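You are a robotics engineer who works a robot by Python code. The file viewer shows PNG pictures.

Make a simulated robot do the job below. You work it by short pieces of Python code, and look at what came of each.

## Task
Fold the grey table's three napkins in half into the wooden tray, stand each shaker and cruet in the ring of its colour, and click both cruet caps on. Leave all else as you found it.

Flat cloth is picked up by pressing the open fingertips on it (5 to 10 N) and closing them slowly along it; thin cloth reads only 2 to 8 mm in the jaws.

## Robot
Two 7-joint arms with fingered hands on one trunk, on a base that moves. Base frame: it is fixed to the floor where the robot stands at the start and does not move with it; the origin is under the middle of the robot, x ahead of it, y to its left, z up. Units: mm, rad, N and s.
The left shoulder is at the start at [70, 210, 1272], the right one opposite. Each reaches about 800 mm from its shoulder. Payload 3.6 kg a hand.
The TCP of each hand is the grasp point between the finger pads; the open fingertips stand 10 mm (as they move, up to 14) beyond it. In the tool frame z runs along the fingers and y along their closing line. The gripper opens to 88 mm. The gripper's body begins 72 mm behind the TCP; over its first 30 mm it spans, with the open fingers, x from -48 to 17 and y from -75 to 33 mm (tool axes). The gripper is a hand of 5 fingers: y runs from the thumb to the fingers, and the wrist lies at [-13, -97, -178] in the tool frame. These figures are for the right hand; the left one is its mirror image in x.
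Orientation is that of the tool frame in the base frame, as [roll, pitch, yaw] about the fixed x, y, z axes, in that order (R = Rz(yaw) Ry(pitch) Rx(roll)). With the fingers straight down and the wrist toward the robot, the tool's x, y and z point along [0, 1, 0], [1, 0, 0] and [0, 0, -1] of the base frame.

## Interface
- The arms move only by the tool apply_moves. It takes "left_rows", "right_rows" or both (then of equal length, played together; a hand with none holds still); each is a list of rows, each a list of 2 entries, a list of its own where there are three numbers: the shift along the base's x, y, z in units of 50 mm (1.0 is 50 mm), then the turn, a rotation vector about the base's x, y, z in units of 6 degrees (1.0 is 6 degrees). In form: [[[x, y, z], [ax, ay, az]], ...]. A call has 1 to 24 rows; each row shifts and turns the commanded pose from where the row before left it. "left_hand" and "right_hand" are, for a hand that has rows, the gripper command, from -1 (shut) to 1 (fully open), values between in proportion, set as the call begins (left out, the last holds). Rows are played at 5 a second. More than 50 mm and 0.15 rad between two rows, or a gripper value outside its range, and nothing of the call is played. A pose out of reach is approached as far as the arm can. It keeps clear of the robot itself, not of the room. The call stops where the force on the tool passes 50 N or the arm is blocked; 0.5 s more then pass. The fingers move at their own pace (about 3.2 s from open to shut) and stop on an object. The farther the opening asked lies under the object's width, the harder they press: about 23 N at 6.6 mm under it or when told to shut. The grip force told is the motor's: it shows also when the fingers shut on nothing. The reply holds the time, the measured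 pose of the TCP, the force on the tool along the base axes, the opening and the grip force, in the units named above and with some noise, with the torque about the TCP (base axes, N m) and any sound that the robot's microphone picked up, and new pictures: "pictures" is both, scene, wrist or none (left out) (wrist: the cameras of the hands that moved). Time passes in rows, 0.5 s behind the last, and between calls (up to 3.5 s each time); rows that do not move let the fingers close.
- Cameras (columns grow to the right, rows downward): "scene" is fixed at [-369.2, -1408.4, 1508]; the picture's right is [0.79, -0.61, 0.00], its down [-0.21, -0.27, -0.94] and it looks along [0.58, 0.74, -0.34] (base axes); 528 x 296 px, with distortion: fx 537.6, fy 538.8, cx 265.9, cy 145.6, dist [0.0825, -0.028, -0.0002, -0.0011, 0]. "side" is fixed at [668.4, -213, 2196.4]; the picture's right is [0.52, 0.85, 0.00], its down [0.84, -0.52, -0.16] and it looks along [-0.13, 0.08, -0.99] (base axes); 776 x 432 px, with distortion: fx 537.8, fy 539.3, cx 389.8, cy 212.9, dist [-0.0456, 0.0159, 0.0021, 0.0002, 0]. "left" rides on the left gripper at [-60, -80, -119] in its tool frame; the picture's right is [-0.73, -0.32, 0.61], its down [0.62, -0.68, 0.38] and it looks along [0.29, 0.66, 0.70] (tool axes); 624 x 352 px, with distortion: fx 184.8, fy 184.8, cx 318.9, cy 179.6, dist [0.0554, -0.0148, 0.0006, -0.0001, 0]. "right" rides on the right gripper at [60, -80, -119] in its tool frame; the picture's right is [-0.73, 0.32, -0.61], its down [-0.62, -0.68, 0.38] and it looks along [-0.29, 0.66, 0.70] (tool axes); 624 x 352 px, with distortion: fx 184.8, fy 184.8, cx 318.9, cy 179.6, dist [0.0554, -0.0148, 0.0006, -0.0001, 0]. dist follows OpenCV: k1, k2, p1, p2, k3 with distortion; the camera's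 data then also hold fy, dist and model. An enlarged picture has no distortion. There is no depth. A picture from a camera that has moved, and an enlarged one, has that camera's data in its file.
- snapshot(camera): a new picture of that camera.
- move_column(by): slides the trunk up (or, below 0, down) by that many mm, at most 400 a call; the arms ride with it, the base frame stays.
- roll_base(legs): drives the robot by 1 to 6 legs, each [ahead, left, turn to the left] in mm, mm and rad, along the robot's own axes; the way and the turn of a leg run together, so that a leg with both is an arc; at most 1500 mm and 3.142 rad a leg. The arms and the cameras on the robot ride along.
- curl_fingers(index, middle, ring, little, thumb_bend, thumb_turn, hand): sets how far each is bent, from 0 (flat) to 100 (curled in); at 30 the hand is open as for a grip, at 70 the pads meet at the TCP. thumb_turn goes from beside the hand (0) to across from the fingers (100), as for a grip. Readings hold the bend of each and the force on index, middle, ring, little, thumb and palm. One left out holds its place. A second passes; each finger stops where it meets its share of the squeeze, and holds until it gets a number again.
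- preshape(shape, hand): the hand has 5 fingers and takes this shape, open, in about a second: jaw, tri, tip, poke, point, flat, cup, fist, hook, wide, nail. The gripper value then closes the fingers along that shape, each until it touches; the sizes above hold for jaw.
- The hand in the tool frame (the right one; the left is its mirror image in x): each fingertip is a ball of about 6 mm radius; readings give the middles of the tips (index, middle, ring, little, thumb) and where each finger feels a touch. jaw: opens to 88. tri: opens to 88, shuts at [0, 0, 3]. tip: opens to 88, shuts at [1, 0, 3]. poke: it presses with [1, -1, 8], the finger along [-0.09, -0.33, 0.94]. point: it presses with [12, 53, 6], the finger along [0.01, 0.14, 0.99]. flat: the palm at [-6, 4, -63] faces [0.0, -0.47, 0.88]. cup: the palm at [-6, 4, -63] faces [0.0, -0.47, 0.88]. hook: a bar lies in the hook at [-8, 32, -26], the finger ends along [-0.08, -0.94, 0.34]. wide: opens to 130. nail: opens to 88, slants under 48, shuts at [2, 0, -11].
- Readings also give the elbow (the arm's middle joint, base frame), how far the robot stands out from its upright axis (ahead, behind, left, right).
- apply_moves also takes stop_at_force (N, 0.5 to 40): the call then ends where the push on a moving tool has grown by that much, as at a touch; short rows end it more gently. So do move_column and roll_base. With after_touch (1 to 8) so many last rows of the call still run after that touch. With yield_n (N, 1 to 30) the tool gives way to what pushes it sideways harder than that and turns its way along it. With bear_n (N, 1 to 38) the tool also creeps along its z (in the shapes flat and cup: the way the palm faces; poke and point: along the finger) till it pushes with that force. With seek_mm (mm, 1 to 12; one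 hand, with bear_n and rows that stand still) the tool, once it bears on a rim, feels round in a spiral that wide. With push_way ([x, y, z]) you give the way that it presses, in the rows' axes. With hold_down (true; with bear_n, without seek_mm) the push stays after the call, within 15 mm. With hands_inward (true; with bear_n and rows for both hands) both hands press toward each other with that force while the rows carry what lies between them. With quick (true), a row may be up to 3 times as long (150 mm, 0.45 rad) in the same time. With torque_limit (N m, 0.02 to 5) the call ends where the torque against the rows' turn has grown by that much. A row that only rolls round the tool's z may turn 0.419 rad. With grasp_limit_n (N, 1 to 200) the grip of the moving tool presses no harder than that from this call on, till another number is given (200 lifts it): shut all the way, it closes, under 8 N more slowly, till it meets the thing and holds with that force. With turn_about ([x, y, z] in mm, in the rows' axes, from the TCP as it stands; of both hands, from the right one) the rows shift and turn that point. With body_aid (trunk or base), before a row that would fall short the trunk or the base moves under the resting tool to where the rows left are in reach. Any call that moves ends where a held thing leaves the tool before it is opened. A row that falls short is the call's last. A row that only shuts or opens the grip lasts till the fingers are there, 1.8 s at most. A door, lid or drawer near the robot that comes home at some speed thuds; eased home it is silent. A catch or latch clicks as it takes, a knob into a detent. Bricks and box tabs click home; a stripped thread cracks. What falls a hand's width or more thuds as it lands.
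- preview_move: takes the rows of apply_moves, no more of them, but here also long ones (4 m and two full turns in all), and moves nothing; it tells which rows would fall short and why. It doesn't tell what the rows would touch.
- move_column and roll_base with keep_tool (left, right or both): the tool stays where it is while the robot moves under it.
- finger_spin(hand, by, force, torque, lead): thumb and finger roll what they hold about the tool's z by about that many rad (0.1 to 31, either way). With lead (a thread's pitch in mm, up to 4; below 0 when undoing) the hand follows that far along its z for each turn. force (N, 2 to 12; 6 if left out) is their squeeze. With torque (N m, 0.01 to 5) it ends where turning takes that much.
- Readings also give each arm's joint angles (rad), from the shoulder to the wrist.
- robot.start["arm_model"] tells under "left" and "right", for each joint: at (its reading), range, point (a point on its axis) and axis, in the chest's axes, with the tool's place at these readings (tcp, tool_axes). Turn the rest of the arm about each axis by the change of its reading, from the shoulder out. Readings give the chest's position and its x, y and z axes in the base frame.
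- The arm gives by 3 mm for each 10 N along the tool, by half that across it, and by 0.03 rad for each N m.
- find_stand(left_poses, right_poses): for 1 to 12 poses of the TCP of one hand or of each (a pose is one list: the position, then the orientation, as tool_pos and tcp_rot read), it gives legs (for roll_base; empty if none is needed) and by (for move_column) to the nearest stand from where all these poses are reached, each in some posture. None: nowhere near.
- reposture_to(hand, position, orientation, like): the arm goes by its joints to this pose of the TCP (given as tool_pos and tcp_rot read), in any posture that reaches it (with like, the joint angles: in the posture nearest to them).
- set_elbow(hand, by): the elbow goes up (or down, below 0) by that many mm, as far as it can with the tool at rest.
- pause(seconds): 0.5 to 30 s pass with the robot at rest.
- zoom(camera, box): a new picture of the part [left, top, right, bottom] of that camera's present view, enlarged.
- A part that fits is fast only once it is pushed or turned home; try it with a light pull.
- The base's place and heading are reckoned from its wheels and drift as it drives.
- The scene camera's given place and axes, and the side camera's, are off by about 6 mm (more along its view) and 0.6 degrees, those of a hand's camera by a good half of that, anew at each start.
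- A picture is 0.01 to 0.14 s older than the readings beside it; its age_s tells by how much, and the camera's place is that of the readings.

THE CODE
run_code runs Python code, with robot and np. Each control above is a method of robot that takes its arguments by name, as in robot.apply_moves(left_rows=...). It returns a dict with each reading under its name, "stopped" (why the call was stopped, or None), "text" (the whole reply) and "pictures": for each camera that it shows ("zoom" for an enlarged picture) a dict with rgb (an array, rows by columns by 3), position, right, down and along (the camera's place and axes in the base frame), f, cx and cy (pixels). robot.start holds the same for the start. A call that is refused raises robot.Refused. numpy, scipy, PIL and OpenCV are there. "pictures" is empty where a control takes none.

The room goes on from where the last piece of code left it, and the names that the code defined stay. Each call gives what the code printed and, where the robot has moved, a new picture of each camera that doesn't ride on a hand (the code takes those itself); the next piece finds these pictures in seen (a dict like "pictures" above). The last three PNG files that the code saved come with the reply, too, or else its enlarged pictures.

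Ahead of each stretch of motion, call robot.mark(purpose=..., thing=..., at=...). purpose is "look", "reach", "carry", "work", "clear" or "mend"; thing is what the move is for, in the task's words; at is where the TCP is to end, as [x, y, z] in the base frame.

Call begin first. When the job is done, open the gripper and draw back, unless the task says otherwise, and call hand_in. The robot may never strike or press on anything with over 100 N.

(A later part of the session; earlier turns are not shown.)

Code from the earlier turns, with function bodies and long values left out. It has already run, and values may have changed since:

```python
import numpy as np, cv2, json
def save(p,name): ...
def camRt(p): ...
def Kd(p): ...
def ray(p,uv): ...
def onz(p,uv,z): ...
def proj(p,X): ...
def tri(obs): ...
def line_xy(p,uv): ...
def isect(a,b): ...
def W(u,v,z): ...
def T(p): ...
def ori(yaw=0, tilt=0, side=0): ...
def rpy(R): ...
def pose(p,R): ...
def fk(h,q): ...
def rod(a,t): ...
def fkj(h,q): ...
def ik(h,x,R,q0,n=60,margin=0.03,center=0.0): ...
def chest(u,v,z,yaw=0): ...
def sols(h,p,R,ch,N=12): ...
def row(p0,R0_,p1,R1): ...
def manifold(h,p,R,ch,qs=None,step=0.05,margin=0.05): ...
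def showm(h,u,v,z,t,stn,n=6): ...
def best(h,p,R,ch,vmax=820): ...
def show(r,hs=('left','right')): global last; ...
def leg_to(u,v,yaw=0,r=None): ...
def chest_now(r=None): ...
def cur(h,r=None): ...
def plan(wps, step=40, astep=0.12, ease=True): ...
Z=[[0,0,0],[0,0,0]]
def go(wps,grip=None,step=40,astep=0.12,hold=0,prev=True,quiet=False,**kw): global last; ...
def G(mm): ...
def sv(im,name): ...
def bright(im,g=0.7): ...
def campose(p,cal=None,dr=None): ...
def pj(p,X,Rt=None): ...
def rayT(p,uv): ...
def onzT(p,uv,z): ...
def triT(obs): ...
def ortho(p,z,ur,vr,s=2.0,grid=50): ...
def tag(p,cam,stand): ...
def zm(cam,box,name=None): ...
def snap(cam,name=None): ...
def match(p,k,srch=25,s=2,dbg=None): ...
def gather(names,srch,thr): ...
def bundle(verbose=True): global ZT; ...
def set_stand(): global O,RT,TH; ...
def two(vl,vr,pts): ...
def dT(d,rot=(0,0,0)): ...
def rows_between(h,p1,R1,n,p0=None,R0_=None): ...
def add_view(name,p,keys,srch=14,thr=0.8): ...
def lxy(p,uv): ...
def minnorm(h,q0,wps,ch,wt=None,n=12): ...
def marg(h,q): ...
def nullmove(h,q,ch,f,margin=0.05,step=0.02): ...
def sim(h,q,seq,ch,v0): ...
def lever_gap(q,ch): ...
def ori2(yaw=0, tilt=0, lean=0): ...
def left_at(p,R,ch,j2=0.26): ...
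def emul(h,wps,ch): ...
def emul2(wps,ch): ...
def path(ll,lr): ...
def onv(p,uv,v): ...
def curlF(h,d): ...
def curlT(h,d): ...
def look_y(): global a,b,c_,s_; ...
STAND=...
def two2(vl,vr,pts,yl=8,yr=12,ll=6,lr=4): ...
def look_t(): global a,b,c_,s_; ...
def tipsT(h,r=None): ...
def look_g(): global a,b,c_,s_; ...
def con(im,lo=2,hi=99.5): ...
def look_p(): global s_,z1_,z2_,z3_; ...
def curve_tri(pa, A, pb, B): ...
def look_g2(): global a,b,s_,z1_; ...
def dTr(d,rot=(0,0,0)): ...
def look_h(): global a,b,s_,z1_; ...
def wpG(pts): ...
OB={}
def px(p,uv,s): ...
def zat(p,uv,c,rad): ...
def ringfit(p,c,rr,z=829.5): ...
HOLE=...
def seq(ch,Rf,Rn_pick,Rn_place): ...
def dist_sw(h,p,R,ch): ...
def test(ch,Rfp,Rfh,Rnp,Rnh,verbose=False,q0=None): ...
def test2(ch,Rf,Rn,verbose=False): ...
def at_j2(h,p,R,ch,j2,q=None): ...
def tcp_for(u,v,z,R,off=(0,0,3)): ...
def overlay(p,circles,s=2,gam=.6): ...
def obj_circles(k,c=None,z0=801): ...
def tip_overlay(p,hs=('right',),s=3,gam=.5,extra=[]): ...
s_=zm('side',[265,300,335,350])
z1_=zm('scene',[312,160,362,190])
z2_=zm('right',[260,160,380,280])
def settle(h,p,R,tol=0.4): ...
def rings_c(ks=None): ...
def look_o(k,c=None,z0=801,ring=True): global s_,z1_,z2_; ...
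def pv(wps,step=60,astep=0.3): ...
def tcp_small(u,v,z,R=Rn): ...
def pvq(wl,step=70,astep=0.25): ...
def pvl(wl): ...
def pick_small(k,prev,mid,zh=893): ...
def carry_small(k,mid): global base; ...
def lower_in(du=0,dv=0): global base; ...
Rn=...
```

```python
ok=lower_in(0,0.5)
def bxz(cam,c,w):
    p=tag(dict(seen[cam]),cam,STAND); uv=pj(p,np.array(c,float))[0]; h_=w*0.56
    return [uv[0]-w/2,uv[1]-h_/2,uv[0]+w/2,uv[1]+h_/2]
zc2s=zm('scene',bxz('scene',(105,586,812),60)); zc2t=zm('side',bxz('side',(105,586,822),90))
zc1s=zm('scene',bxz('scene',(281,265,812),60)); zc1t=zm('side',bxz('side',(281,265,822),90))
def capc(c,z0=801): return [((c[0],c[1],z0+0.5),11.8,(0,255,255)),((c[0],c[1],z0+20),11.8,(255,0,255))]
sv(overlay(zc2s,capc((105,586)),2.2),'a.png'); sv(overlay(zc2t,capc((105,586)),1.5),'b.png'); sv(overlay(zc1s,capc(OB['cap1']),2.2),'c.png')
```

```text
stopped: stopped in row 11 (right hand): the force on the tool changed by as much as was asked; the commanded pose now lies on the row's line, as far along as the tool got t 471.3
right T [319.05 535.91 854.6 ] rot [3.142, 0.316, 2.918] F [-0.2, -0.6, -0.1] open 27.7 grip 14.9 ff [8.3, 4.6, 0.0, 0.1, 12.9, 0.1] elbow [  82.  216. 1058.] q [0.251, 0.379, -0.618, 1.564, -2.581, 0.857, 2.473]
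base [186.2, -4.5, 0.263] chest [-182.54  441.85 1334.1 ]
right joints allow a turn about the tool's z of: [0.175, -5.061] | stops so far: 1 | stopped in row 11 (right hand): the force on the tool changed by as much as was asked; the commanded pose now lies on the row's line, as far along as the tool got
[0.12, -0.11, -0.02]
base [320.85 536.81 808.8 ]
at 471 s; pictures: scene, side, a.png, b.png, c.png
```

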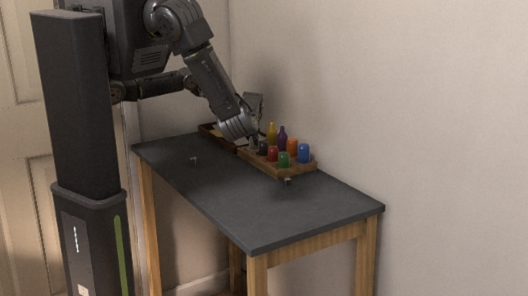

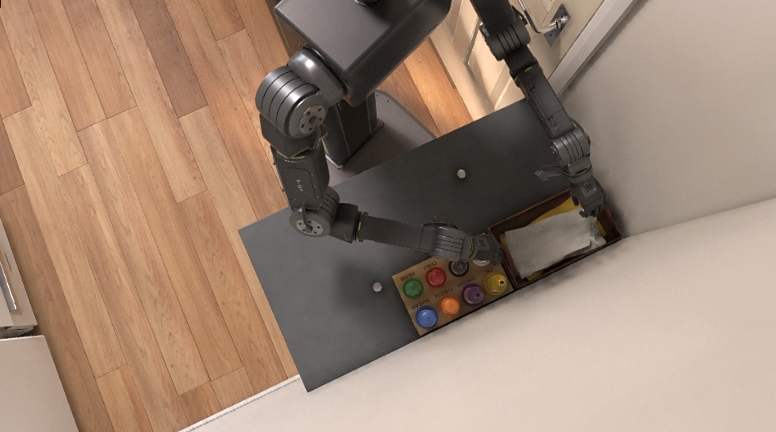

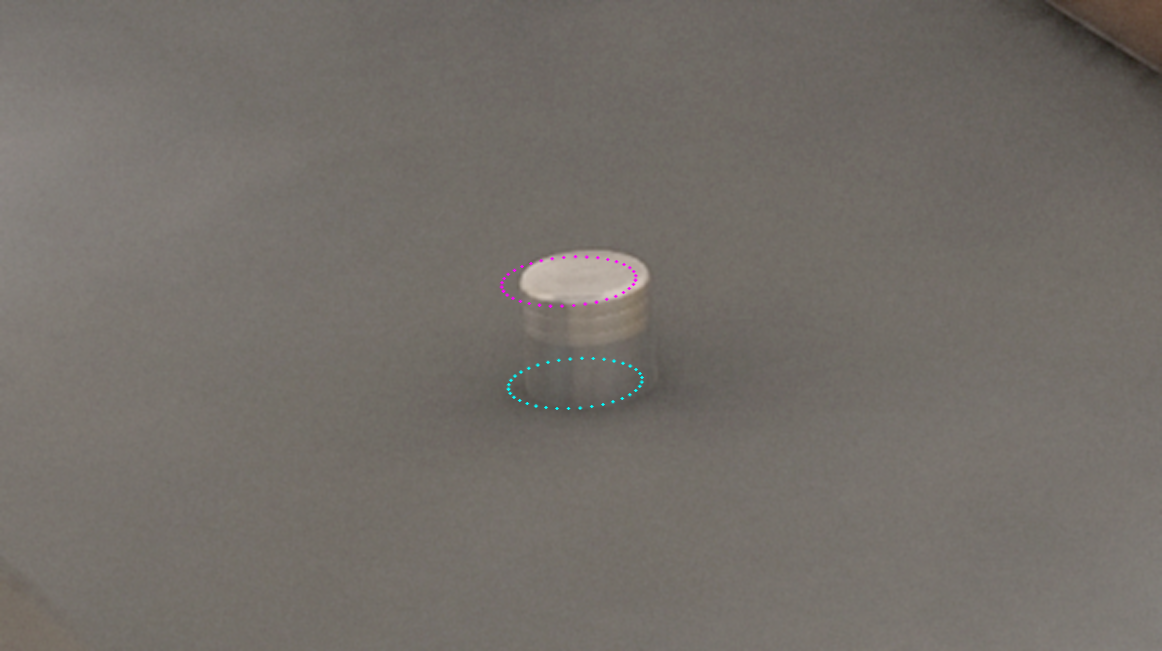

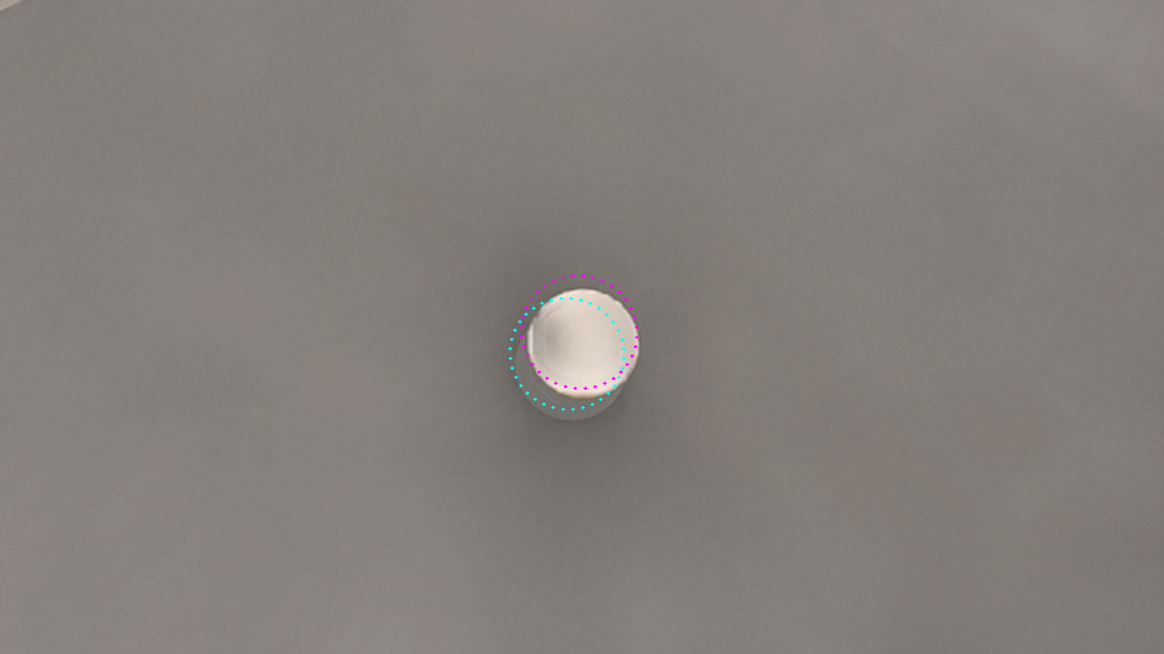

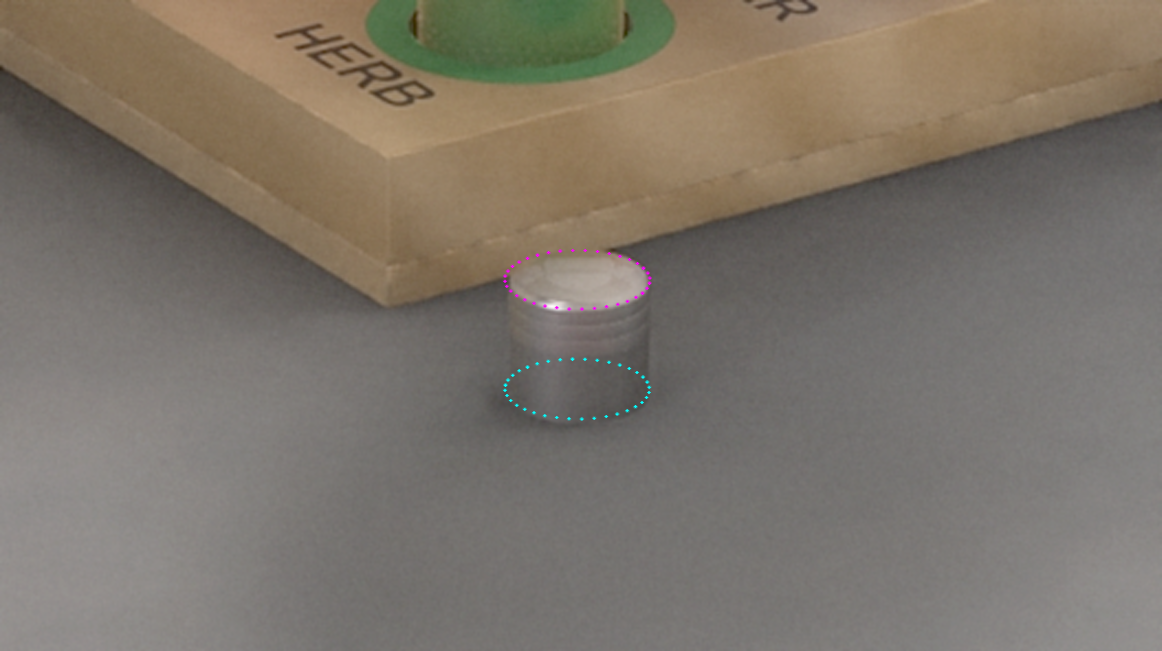

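```python
def px(uv,s): return (np.array(uv,float)+.5)/s-.5
X,e=triT([(zc2s,px((584.5,276),2.2)),(zc2t,px((583.5,343),1.5))]); print('cap2',X,e, onzT(zc2t,px((583.5,343),1.5),821.5))
zn_s=zm('scene',bxz('scene',(399,505,905),60)); zn_t=zm('side',bxz('side',(399,505,913),100))
neck=lambda c:[((c[0],c[1],913),7.6,(255,0,255)),((c[0],c[1],913),4.6,(0,255,255))]
cs=neck(HOLE['purple'])+neck(HOLE['yellow'])
sv(overlay(zn_s,cs,2.2),'a.png'); sv(overlay(zn_t,cs,1.5),'b.png'); sv(overlay(zc1t,capc(OB['cap1']),1.5),'c.png')
```

```text
cap2 [107.79 585.61 821.48] [0.19 0.19] [107.62 585.7  821.5 ]
at 471 s; pictures: a.png, b.png, c.png
```

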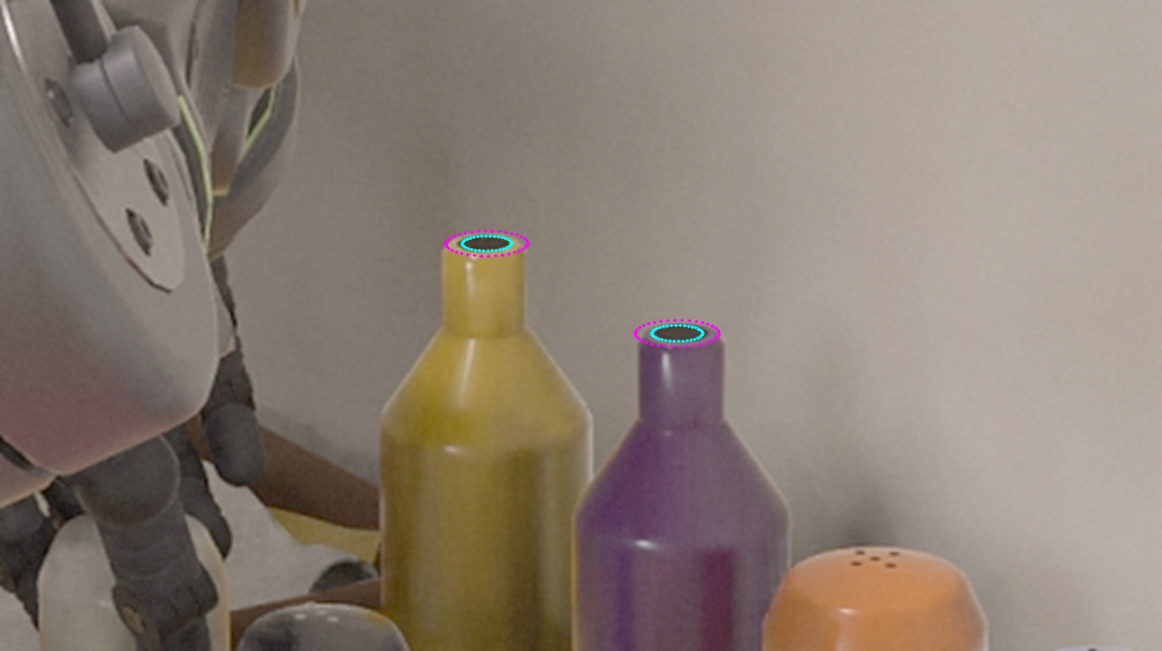

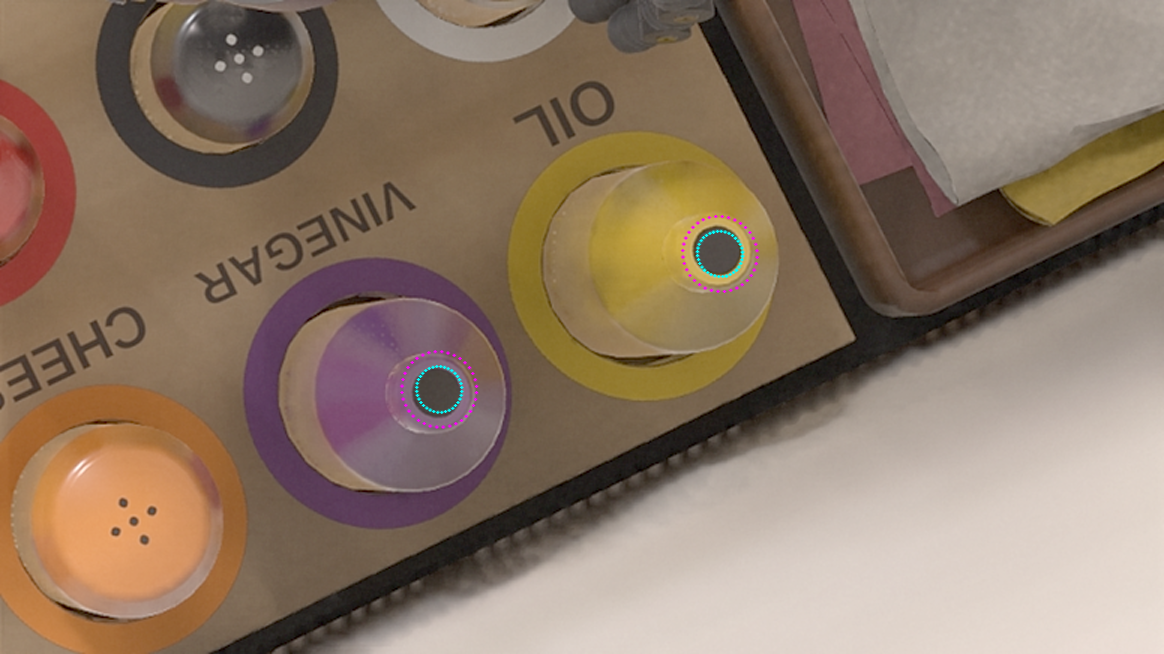

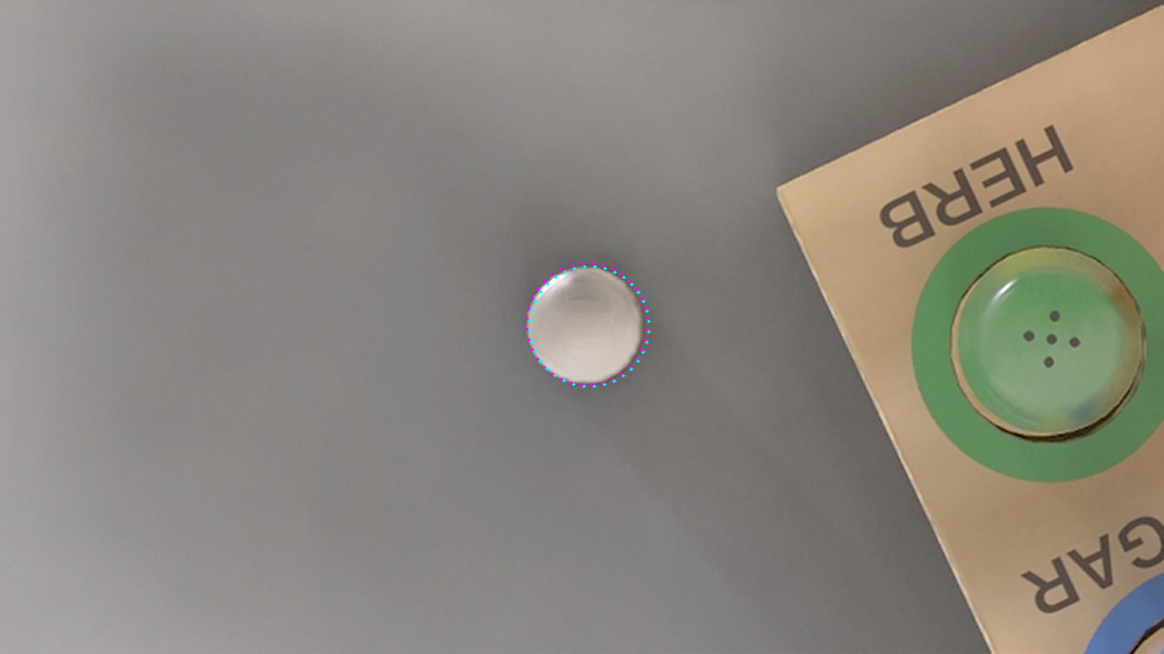

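```python
OB['cap1']=np.array([281.0,264.8,821.6]); OB['cap2']=np.array([107.7,585.65,821.5])
NECK={'purple':np.array([399.5,473.1,913.0]),'yellow':np.array([398.5,537.3,913.0])}
Rk=ori2(108,0,-25); ofk=np.array([0.8,2.05])
p,R=cur('right'); t=T(p)
c1=OB['cap1'][:2]-ofk; c2=OB['cap2'][:2]-ofk
wps=[(W(t[0],t[1],892),R),(W(308,505,903),ori2(88,0,-19)),(W(283,300,898),Rk),(W(c1[0],c1[1]+4,875),Rk),(W(c1[0],c1[1],855),Rk),(W(c1[0],c1[1],840),Rk)]
w2=wps+[(W(*c1,815),Rk),(W(*c1,900),Rk),(W(398,471,945),Rk),(W(398,471,910),Rk),(W(398,471,945),Rk),(W(*c2,900),Rk),(W(*c2,815),Rk),(W(*c2,900),Rk),(W(398,535,945),Rk),(W(398,535,910),Rk)]
s=pvl(w2); print(s)
def look_c(c,z0,extra=[],wz=60):
    global z2_,z1_,s_
    cs=capc(c,z0)+extra
    z2_=zm('right',[215,130,355,270]); z1_=zm('scene',bxz('scene',(c[0],c[1],z0+8),wz)); s_=zm('side',bxz('side',(c[0],c[1],z0+15),100))
    sv(overlay(z2_,cs,2),'a.png'); sv(overlay(z1_,cs,2.2),'c.png'); sv(overlay(s_,cs,1.5),'b.png')
if s=='ok':
    robot.mark(purpose='clear',thing='white shaker',at=list(map(float,W(t[0],t[1],893))))
    r=robot.apply_moves(right_rows=[Z]*2,right_hand=G(45)); show(r,['right'])
    robot.mark(purpose='reach',thing='cruet cap',at=list(map(float,W(*c1,815.5))))
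    r=go({'right':wps},step=30,hold=1)
    print(tipsT('right'))
    look_c(OB['cap1'],801)
```

```text
16 : row 12, 14 (row 12: joint 5 at its end (1 is at the shoulder); short by 3.0 mm and 0.0 rad; another posture of
at 471 s; pictures: scene, side
```

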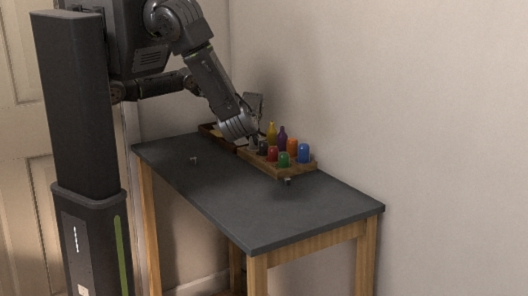

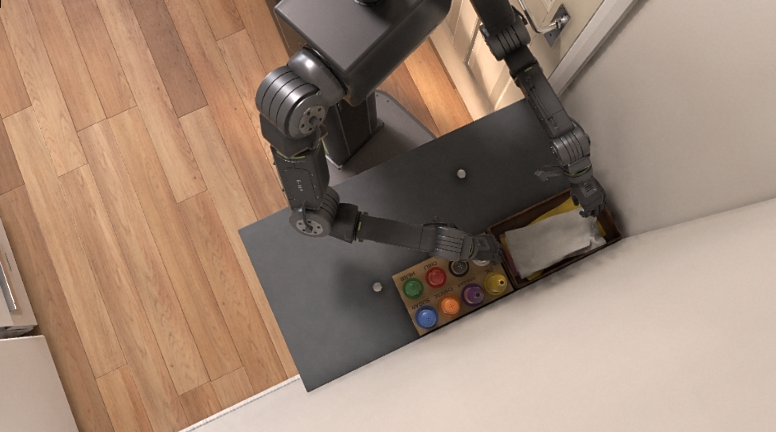

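```python
Rk2=ori2(130,0,-25)
w2=wps+[(W(*c1,815),Rk),(W(*c1,900),Rk),(W(398,471,945),Rk),(W(398,471,910),Rk),(W(398,471,945),Rk),(W(*c2,900),Rk2),(W(*c2,815),Rk2),(W(*c2,900),Rk2),(W(398,535,945),Rk),(W(398,535,910),Rk)]
s=pvl(w2); print(s)
robot.mark(purpose='clear',thing='white shaker',at=list(map(float,W(t[0],t[1],893))))
r=robot.apply_moves(right_rows=[Z]*2,right_hand=G(44)); show(r,['right'])
robot.mark(purpose='reach',thing='cruet cap',at=list(map(float,W(*c1,815.5))))
r=go({'right':wps},step=30,hold=1)
print(tipsT('right'))
look_c(OB['cap1'],801)
```

```text
ok
stopped: None t 472.6
right T [319.34 536.04 854.2 ] rot [-3.14, 0.316, 2.919] F [-0.5, -0.4, -1.1] open 43.6 grip 0.0 ff [0.1, 0.0, 0.0, 0.0, 0.0, 0.1] elbow [  82.  216. 1058.] q [0.253, 0.377, -0.618, 1.56, -2.581, 0.855, 2.471]
base [186.2, -4.5, 0.263] chest [-182.64  441.84 1334.1 ]
right joints allow a turn about the tool's z of: [0.175, -5.061] | stops so far: 1
stopped: None t 475.8
right T [280.34 262.81 839.7 ] rot [3.14, 0.433, -2.943] F [-1.0, -1.8, -0.5] open 43.8 grip 0.0 ff [0.1, 0.0, 0.0, 0.0, 0.1, 0.0] elbow [  37.   26. 1165.] q [-0.264, 1.025, -0.335, 1.623, -1.335, 0.653, 1.121]
base [186.2, -4.5, 0.263] chest [-182.87  440.4  1334.  ]
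right joints allow a turn about the tool's z of: [3.491, -3.142] | stops so far: 1
[[268.7  287.95 833.71]
 [280.88 292.75 840.96]
 [291.84 295.78 849.52]
 [298.41 299.69 863.88]
 [290.73 235.38 838.09]]
at 476 s; pictures: scene, side, a.png, c.png, b.png
```

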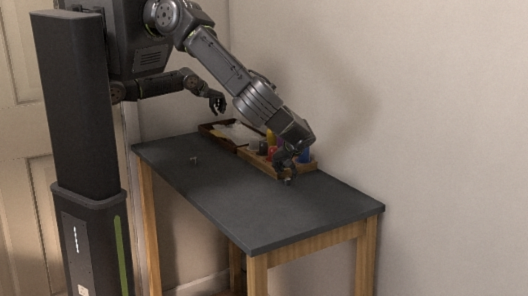

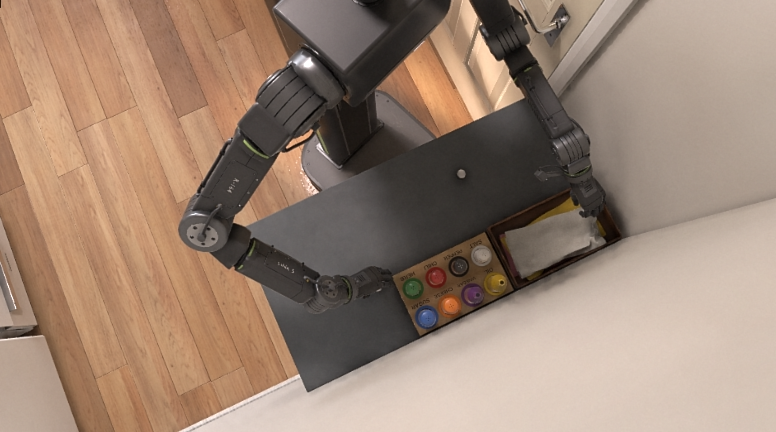

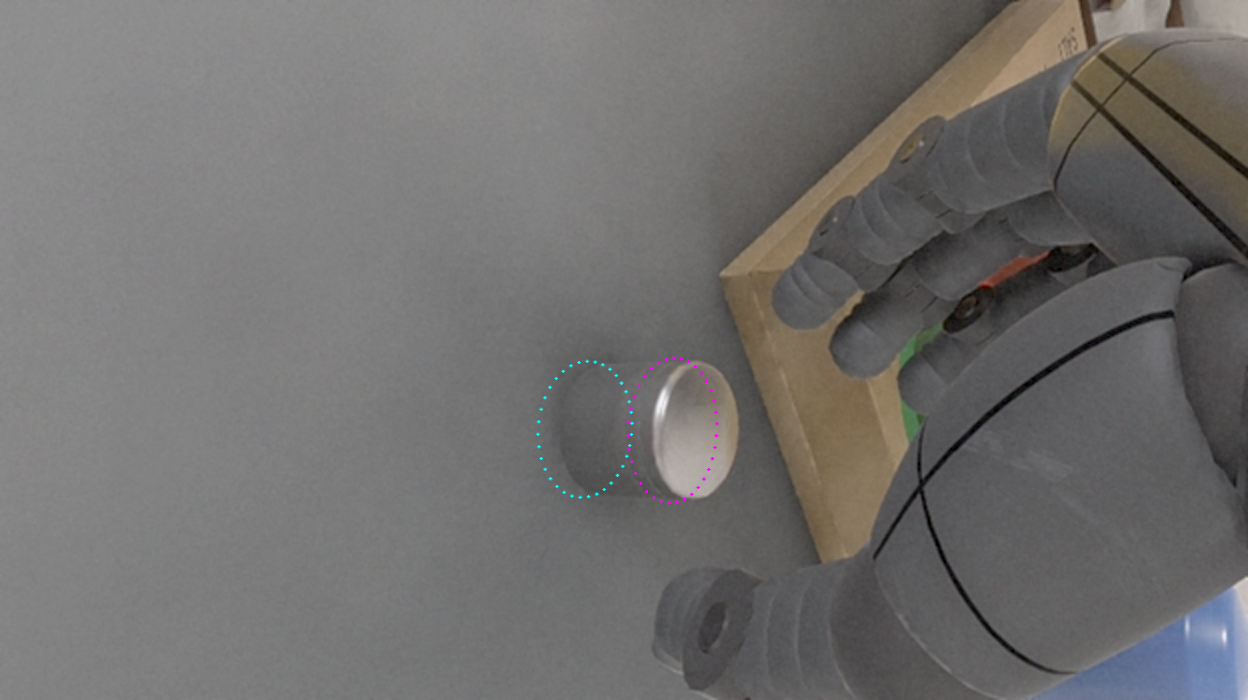

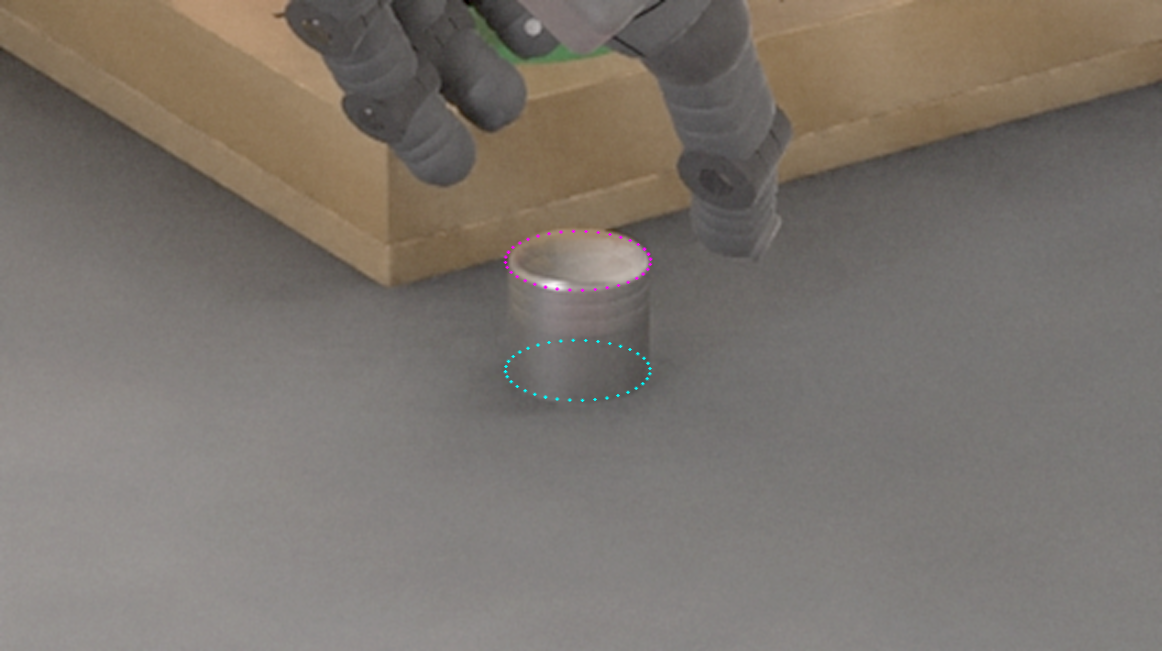

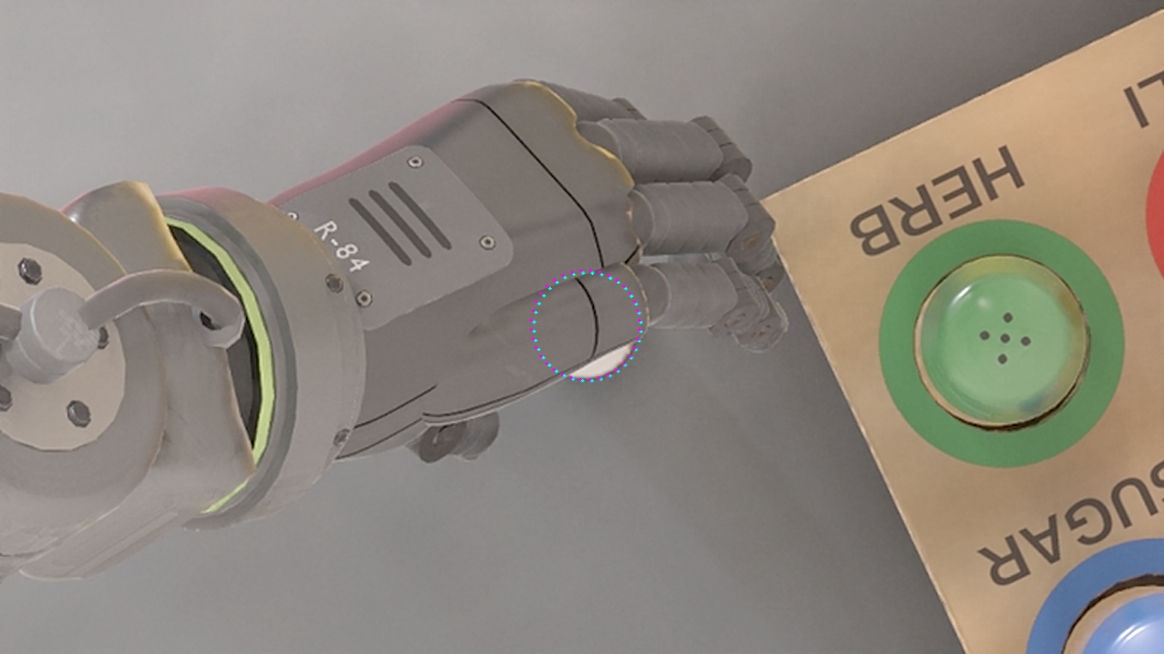

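```python
r=go({'right':[(W(c1[0],c1[1],816.0),Rk)]},grip=G(33),step=5,stop_at_force=4)
print(tipsT('right'))
if not r['stopped'] and max(r['right_finger forces'])<1:
    r=robot.apply_moves(right_rows=[Z]*3,right_hand=G(8)); show(r,['right']); print(tipsT('right')); print(r['right_wrist_torque'], r['right_touch'])
look_c(OB['cap1'],801)
```

```text
stopped: None t 477.5
right T [281.08 262.49 816.6 ] rot [3.14, 0.431, -2.943] F [-0.5, -1.5, -0.6] open 34.3 grip 0.1 ff [0.0, 0.0, 0.1, 0.0, 0.0, 0.0] elbow [  34.   38. 1148.] q [-0.222, 0.958, -0.36, 1.532, -1.333, 0.674, 1.051]
base [186.2, -4.5, 0.263] chest [-182.77  440.42 1334.  ]
right joints allow a turn about the tool's z of: [3.142, -3.316] | stops so far: 1
[[270.87 282.94 812.  ]
 [283.02 285.95 817.63]
 [294.12 291.13 826.86]
 [299.68 294.92 841.06]
 [288.73 240.8  815.61]]
stopped: None t 478.8
right T [281.09 262.4  816.6 ] rot [3.14, 0.433, -2.943] F [-0.4, -1.3, -0.2] open 13.9 grip 23.0 ff [11.8, 6.2, 0.1, 0.0, 19.2, 0.0] elbow [  34.   38. 1148.] q [-0.222, 0.958, -0.36, 1.532, -1.333, 0.674, 1.051]
base [186.2, -4.5, 0.263] chest [-182.89  440.5  1334.  ]
right joints allow a turn about the tool's z of: [3.142, -3.316] | stops so far: 1
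[[269.31 274.03 809.7 ]
 [286.05 279.37 817.93]
 [299.06 275.07 826.21]
 [305.15 281.35 840.92]
 [285.5  250.58 815.18]]
[0.22, -0.13, -0.01] [[6.9, 10.5, 2.9], [-6.1, 10.6, 3.3], None, None, [0.3, -8.9, 2.9]]
at 479 s; pictures: scene, side, a.png, c.png, b.png
```

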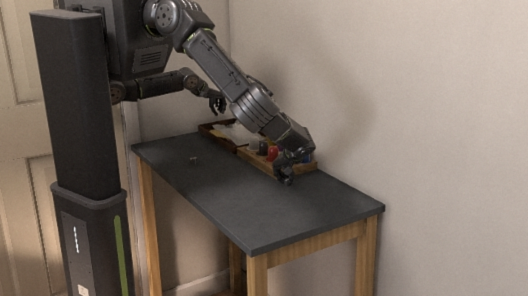

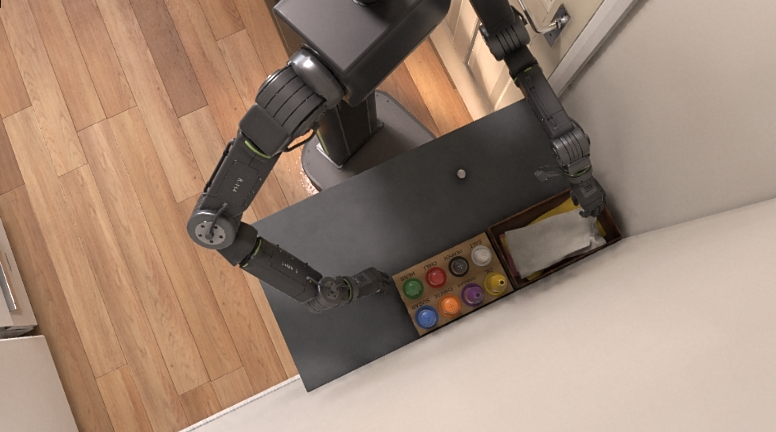

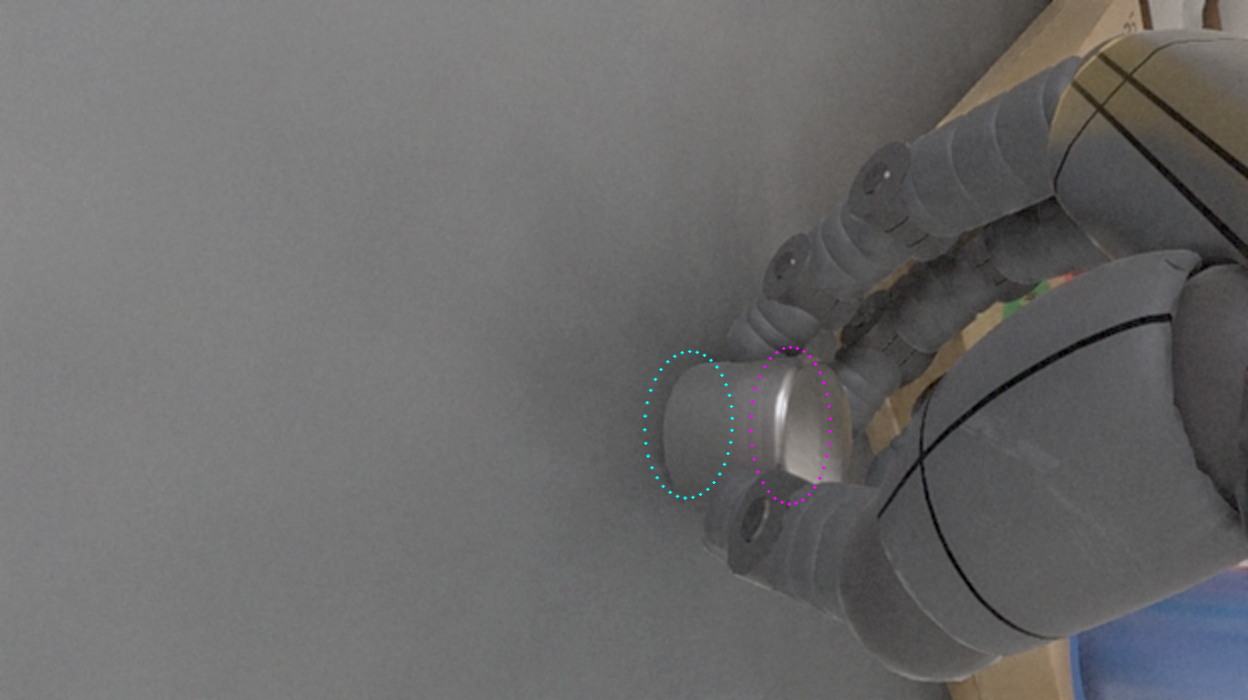

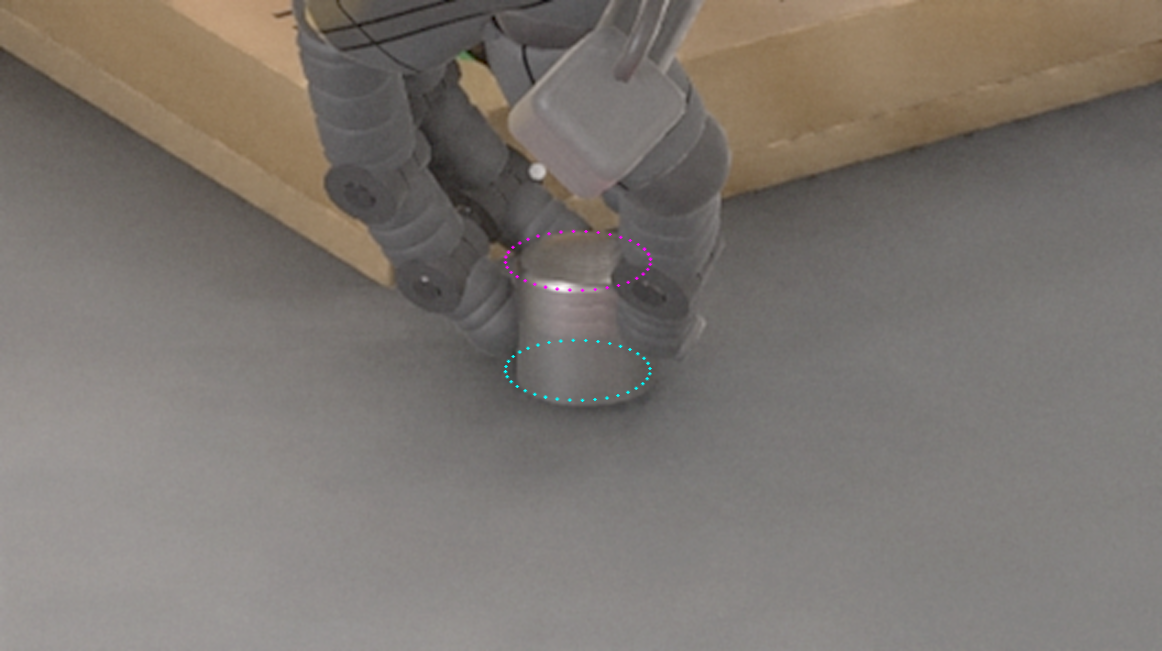

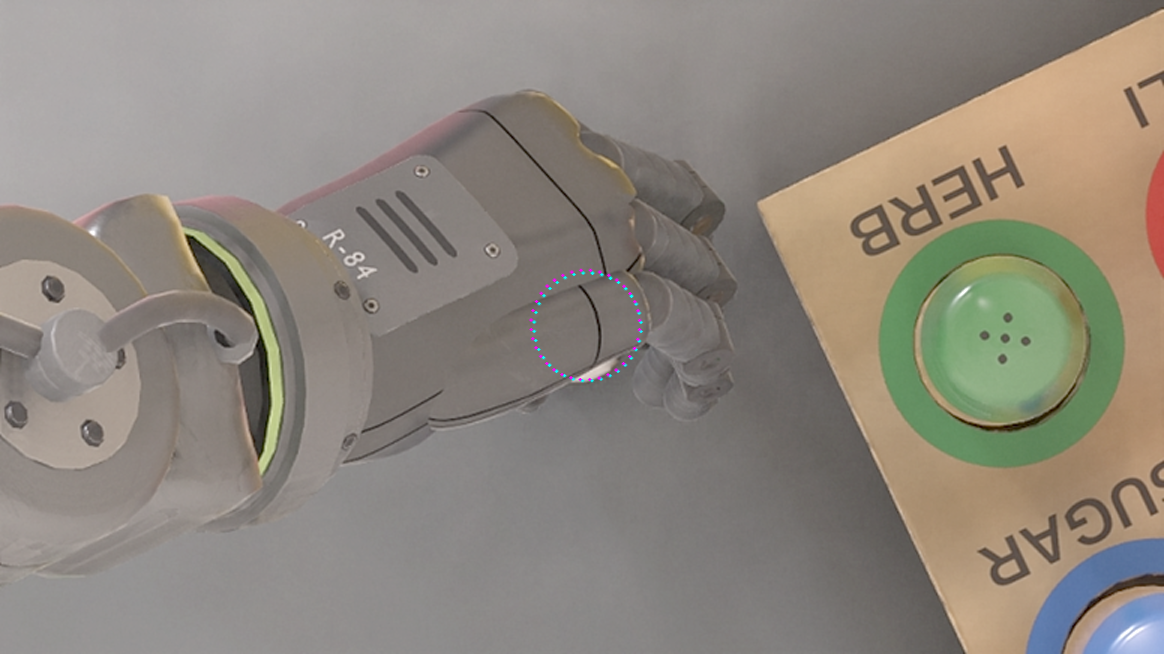

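```python
p,R=cur('right'); t=T(p)
offs=np.array([0.6,1.8,-15.6])
pt=NECK['purple']+[0,0,4]-offs
robot.mark(purpose='carry',thing='cruet cap',at=list(map(float,W(*pt))))
wps=[(W(t[0]-1,t[1],850),Rk),(W(286,282,895),Rk),(W(340,390,935),Rk),(W(390,460,948),Rk),(W(pt[0],pt[1],942),Rk),(W(*pt),Rk)]
r=go({'right':wps},step=26,hold=2)
p,R=cur('right'); base=T(p)+offs; print(base,NECK['purple'],r['right_touch']); print(tipsT('right'))
look_c(base,base[2],neck(NECK['purple']),wz=50)
```

```text
stopped: None t 482.2
right T [398.1  471.71 932.4 ] rot [-3.14, 0.442, -2.944] F [-0.7, -2.1, -0.7] open 14.1 grip 20.4 ff [11.8, 7.9, 0.0, 0.1, 16.8, 0.0] elbow [ 151.  159. 1123.] q [0.49, 0.667, -0.656, 1.499, -1.88, 0.929, 1.777]
base [186.2, -4.5, 0.263] chest [-182.26  441.18 1334.  ]
right joints allow a turn about the tool's z of: [1.222, -4.189] | stops so far: 1
[398.7  473.51 916.8 ] [399.5 473.1 913. ] [[5.0, 10.8, 3.6], [-7.5, 10.6, 3.4], None, None, [0.0, -10.3, 2.8]]
[[389.62 483.88 926.79]
 [403.1  487.94 934.45]
 [416.   484.34 942.18]
 [421.98 490.61 956.95]
 [404.02 458.8  931.  ]]
at 482 s; pictures: scene, side, a.png, c.png, b.png
```

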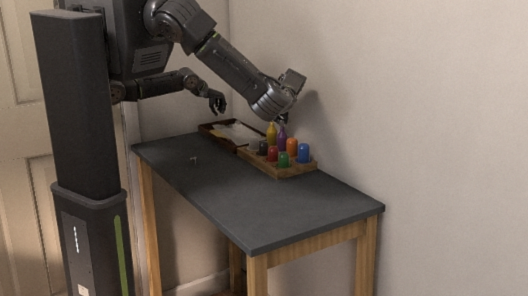

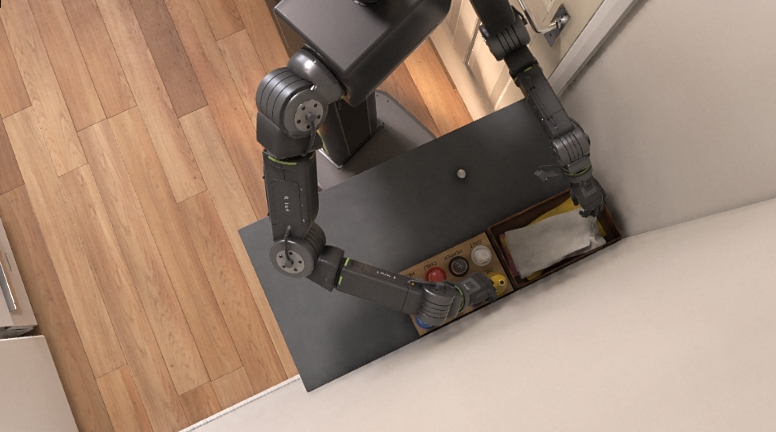

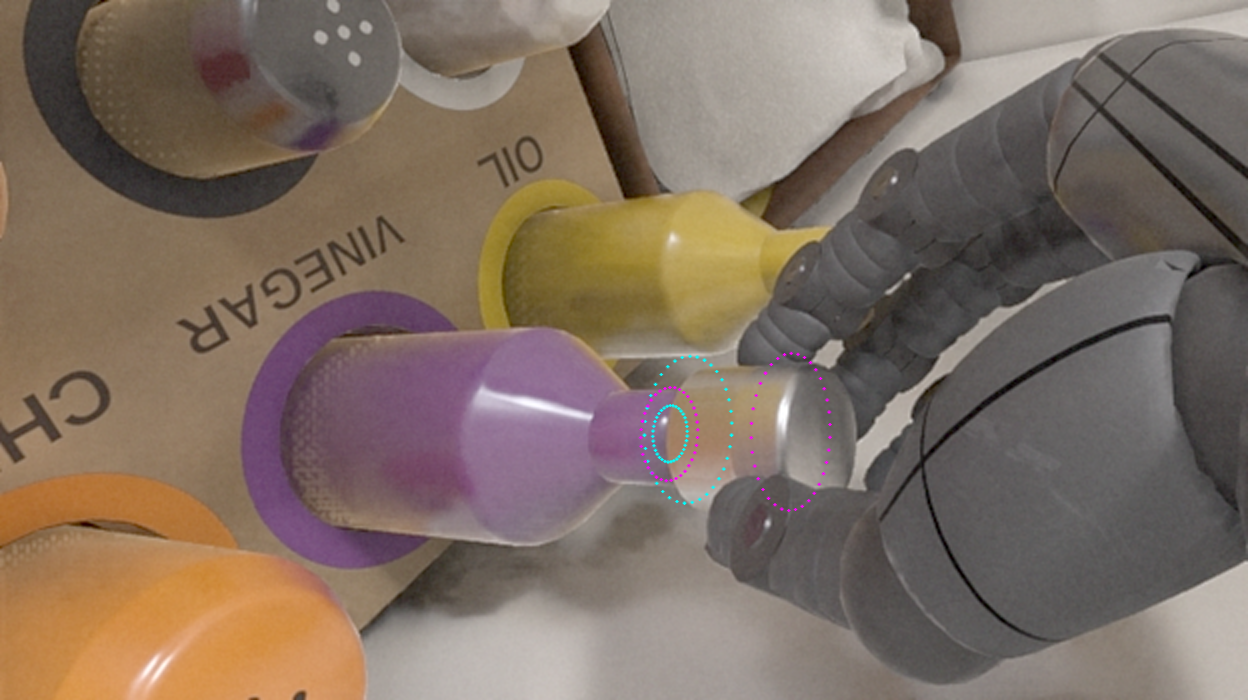

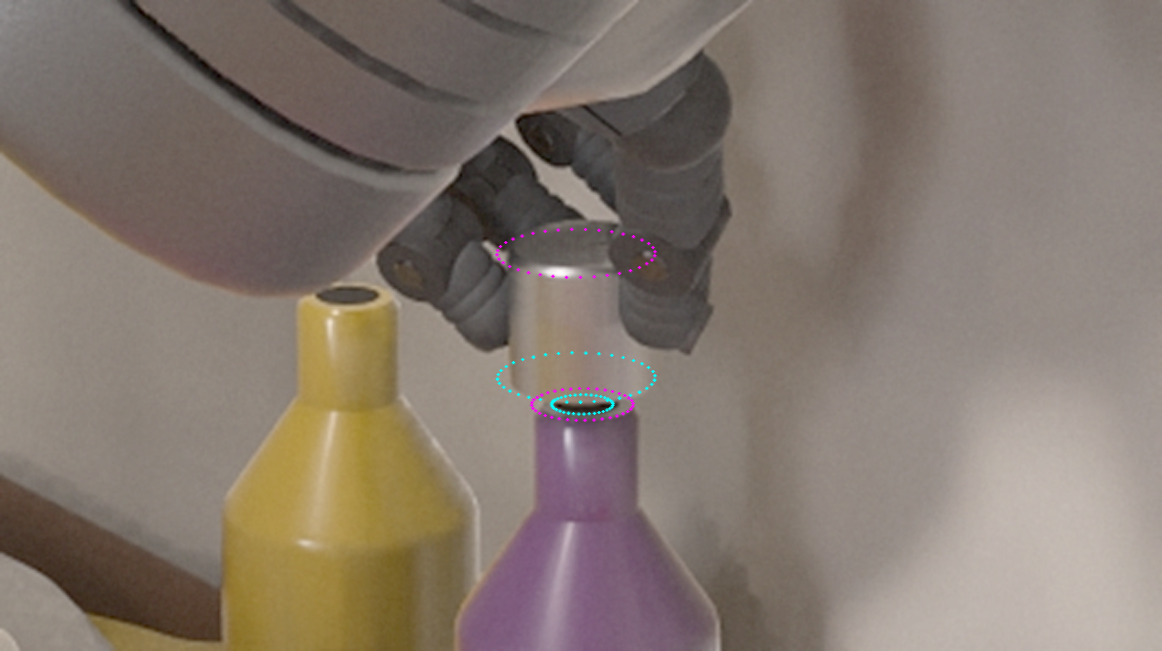

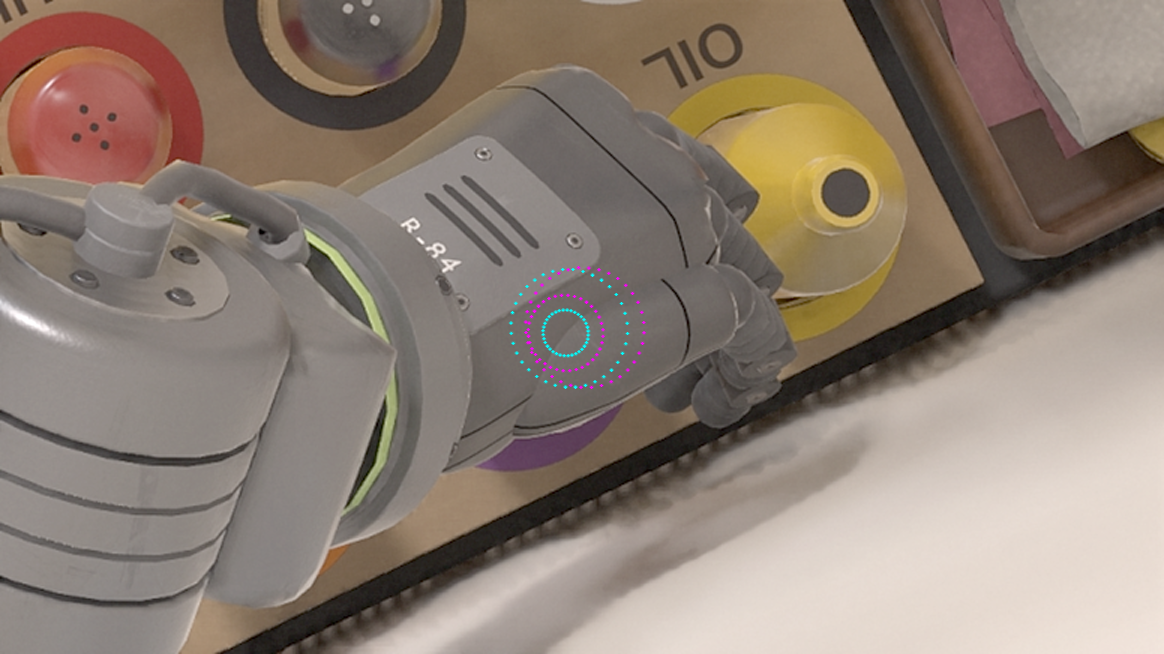

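```python
robot.mark(purpose='work',thing='cruet cap',at=list(map(float,W(398.1,471.7,912))))
r=robot.apply_moves(right_rows=[dT([0,0,-2])]*12,stop_at_force=6); show(r,['right']); print(r['right_wrist_torque'],r['right_touch'])
p,R=cur('right'); base=T(p)+offs; print(base)
look_c(base,base[2],neck(NECK['purple']),wz=50)
```

```text
stopped: stopped in row 11 (right hand): the force on the tool changed by as much as was asked; the commanded pose now lies on the row's line, as far along as the tool got t 485.0
right T [398.82 472.4  917.6 ] rot [3.142, 0.442, -2.944] F [-1.0, -1.1, 2.0] open 13.9 grip 20.5 ff [13.8, 6.9, 0.0, 0.0, 17.8, 0.0] elbow [ 149.  164. 1118.] q [0.483, 0.646, -0.661, 1.454, -1.873, 0.904, 1.737]
base [186.2, -4.5, 0.263] chest [-182.38  441.37 1333.9 ]
right joints allow a turn about the tool's z of: [1.222, -4.189] | stops so far: 1 | stopped in row 11 (right hand): the force on the tool changed by as much as was asked; the commanded pose now lies on the row's line, as far along as the tool got
[0.22, -0.13, -0.01] [[4.7, 11.2, 3.3], [-8.0, 9.6, 3.3], None, None, [1.8, -10.2, 1.5]]
[399.42 474.2  902.  ]
at 485 s; pictures: scene, side, a.png, c.png, b.png
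```

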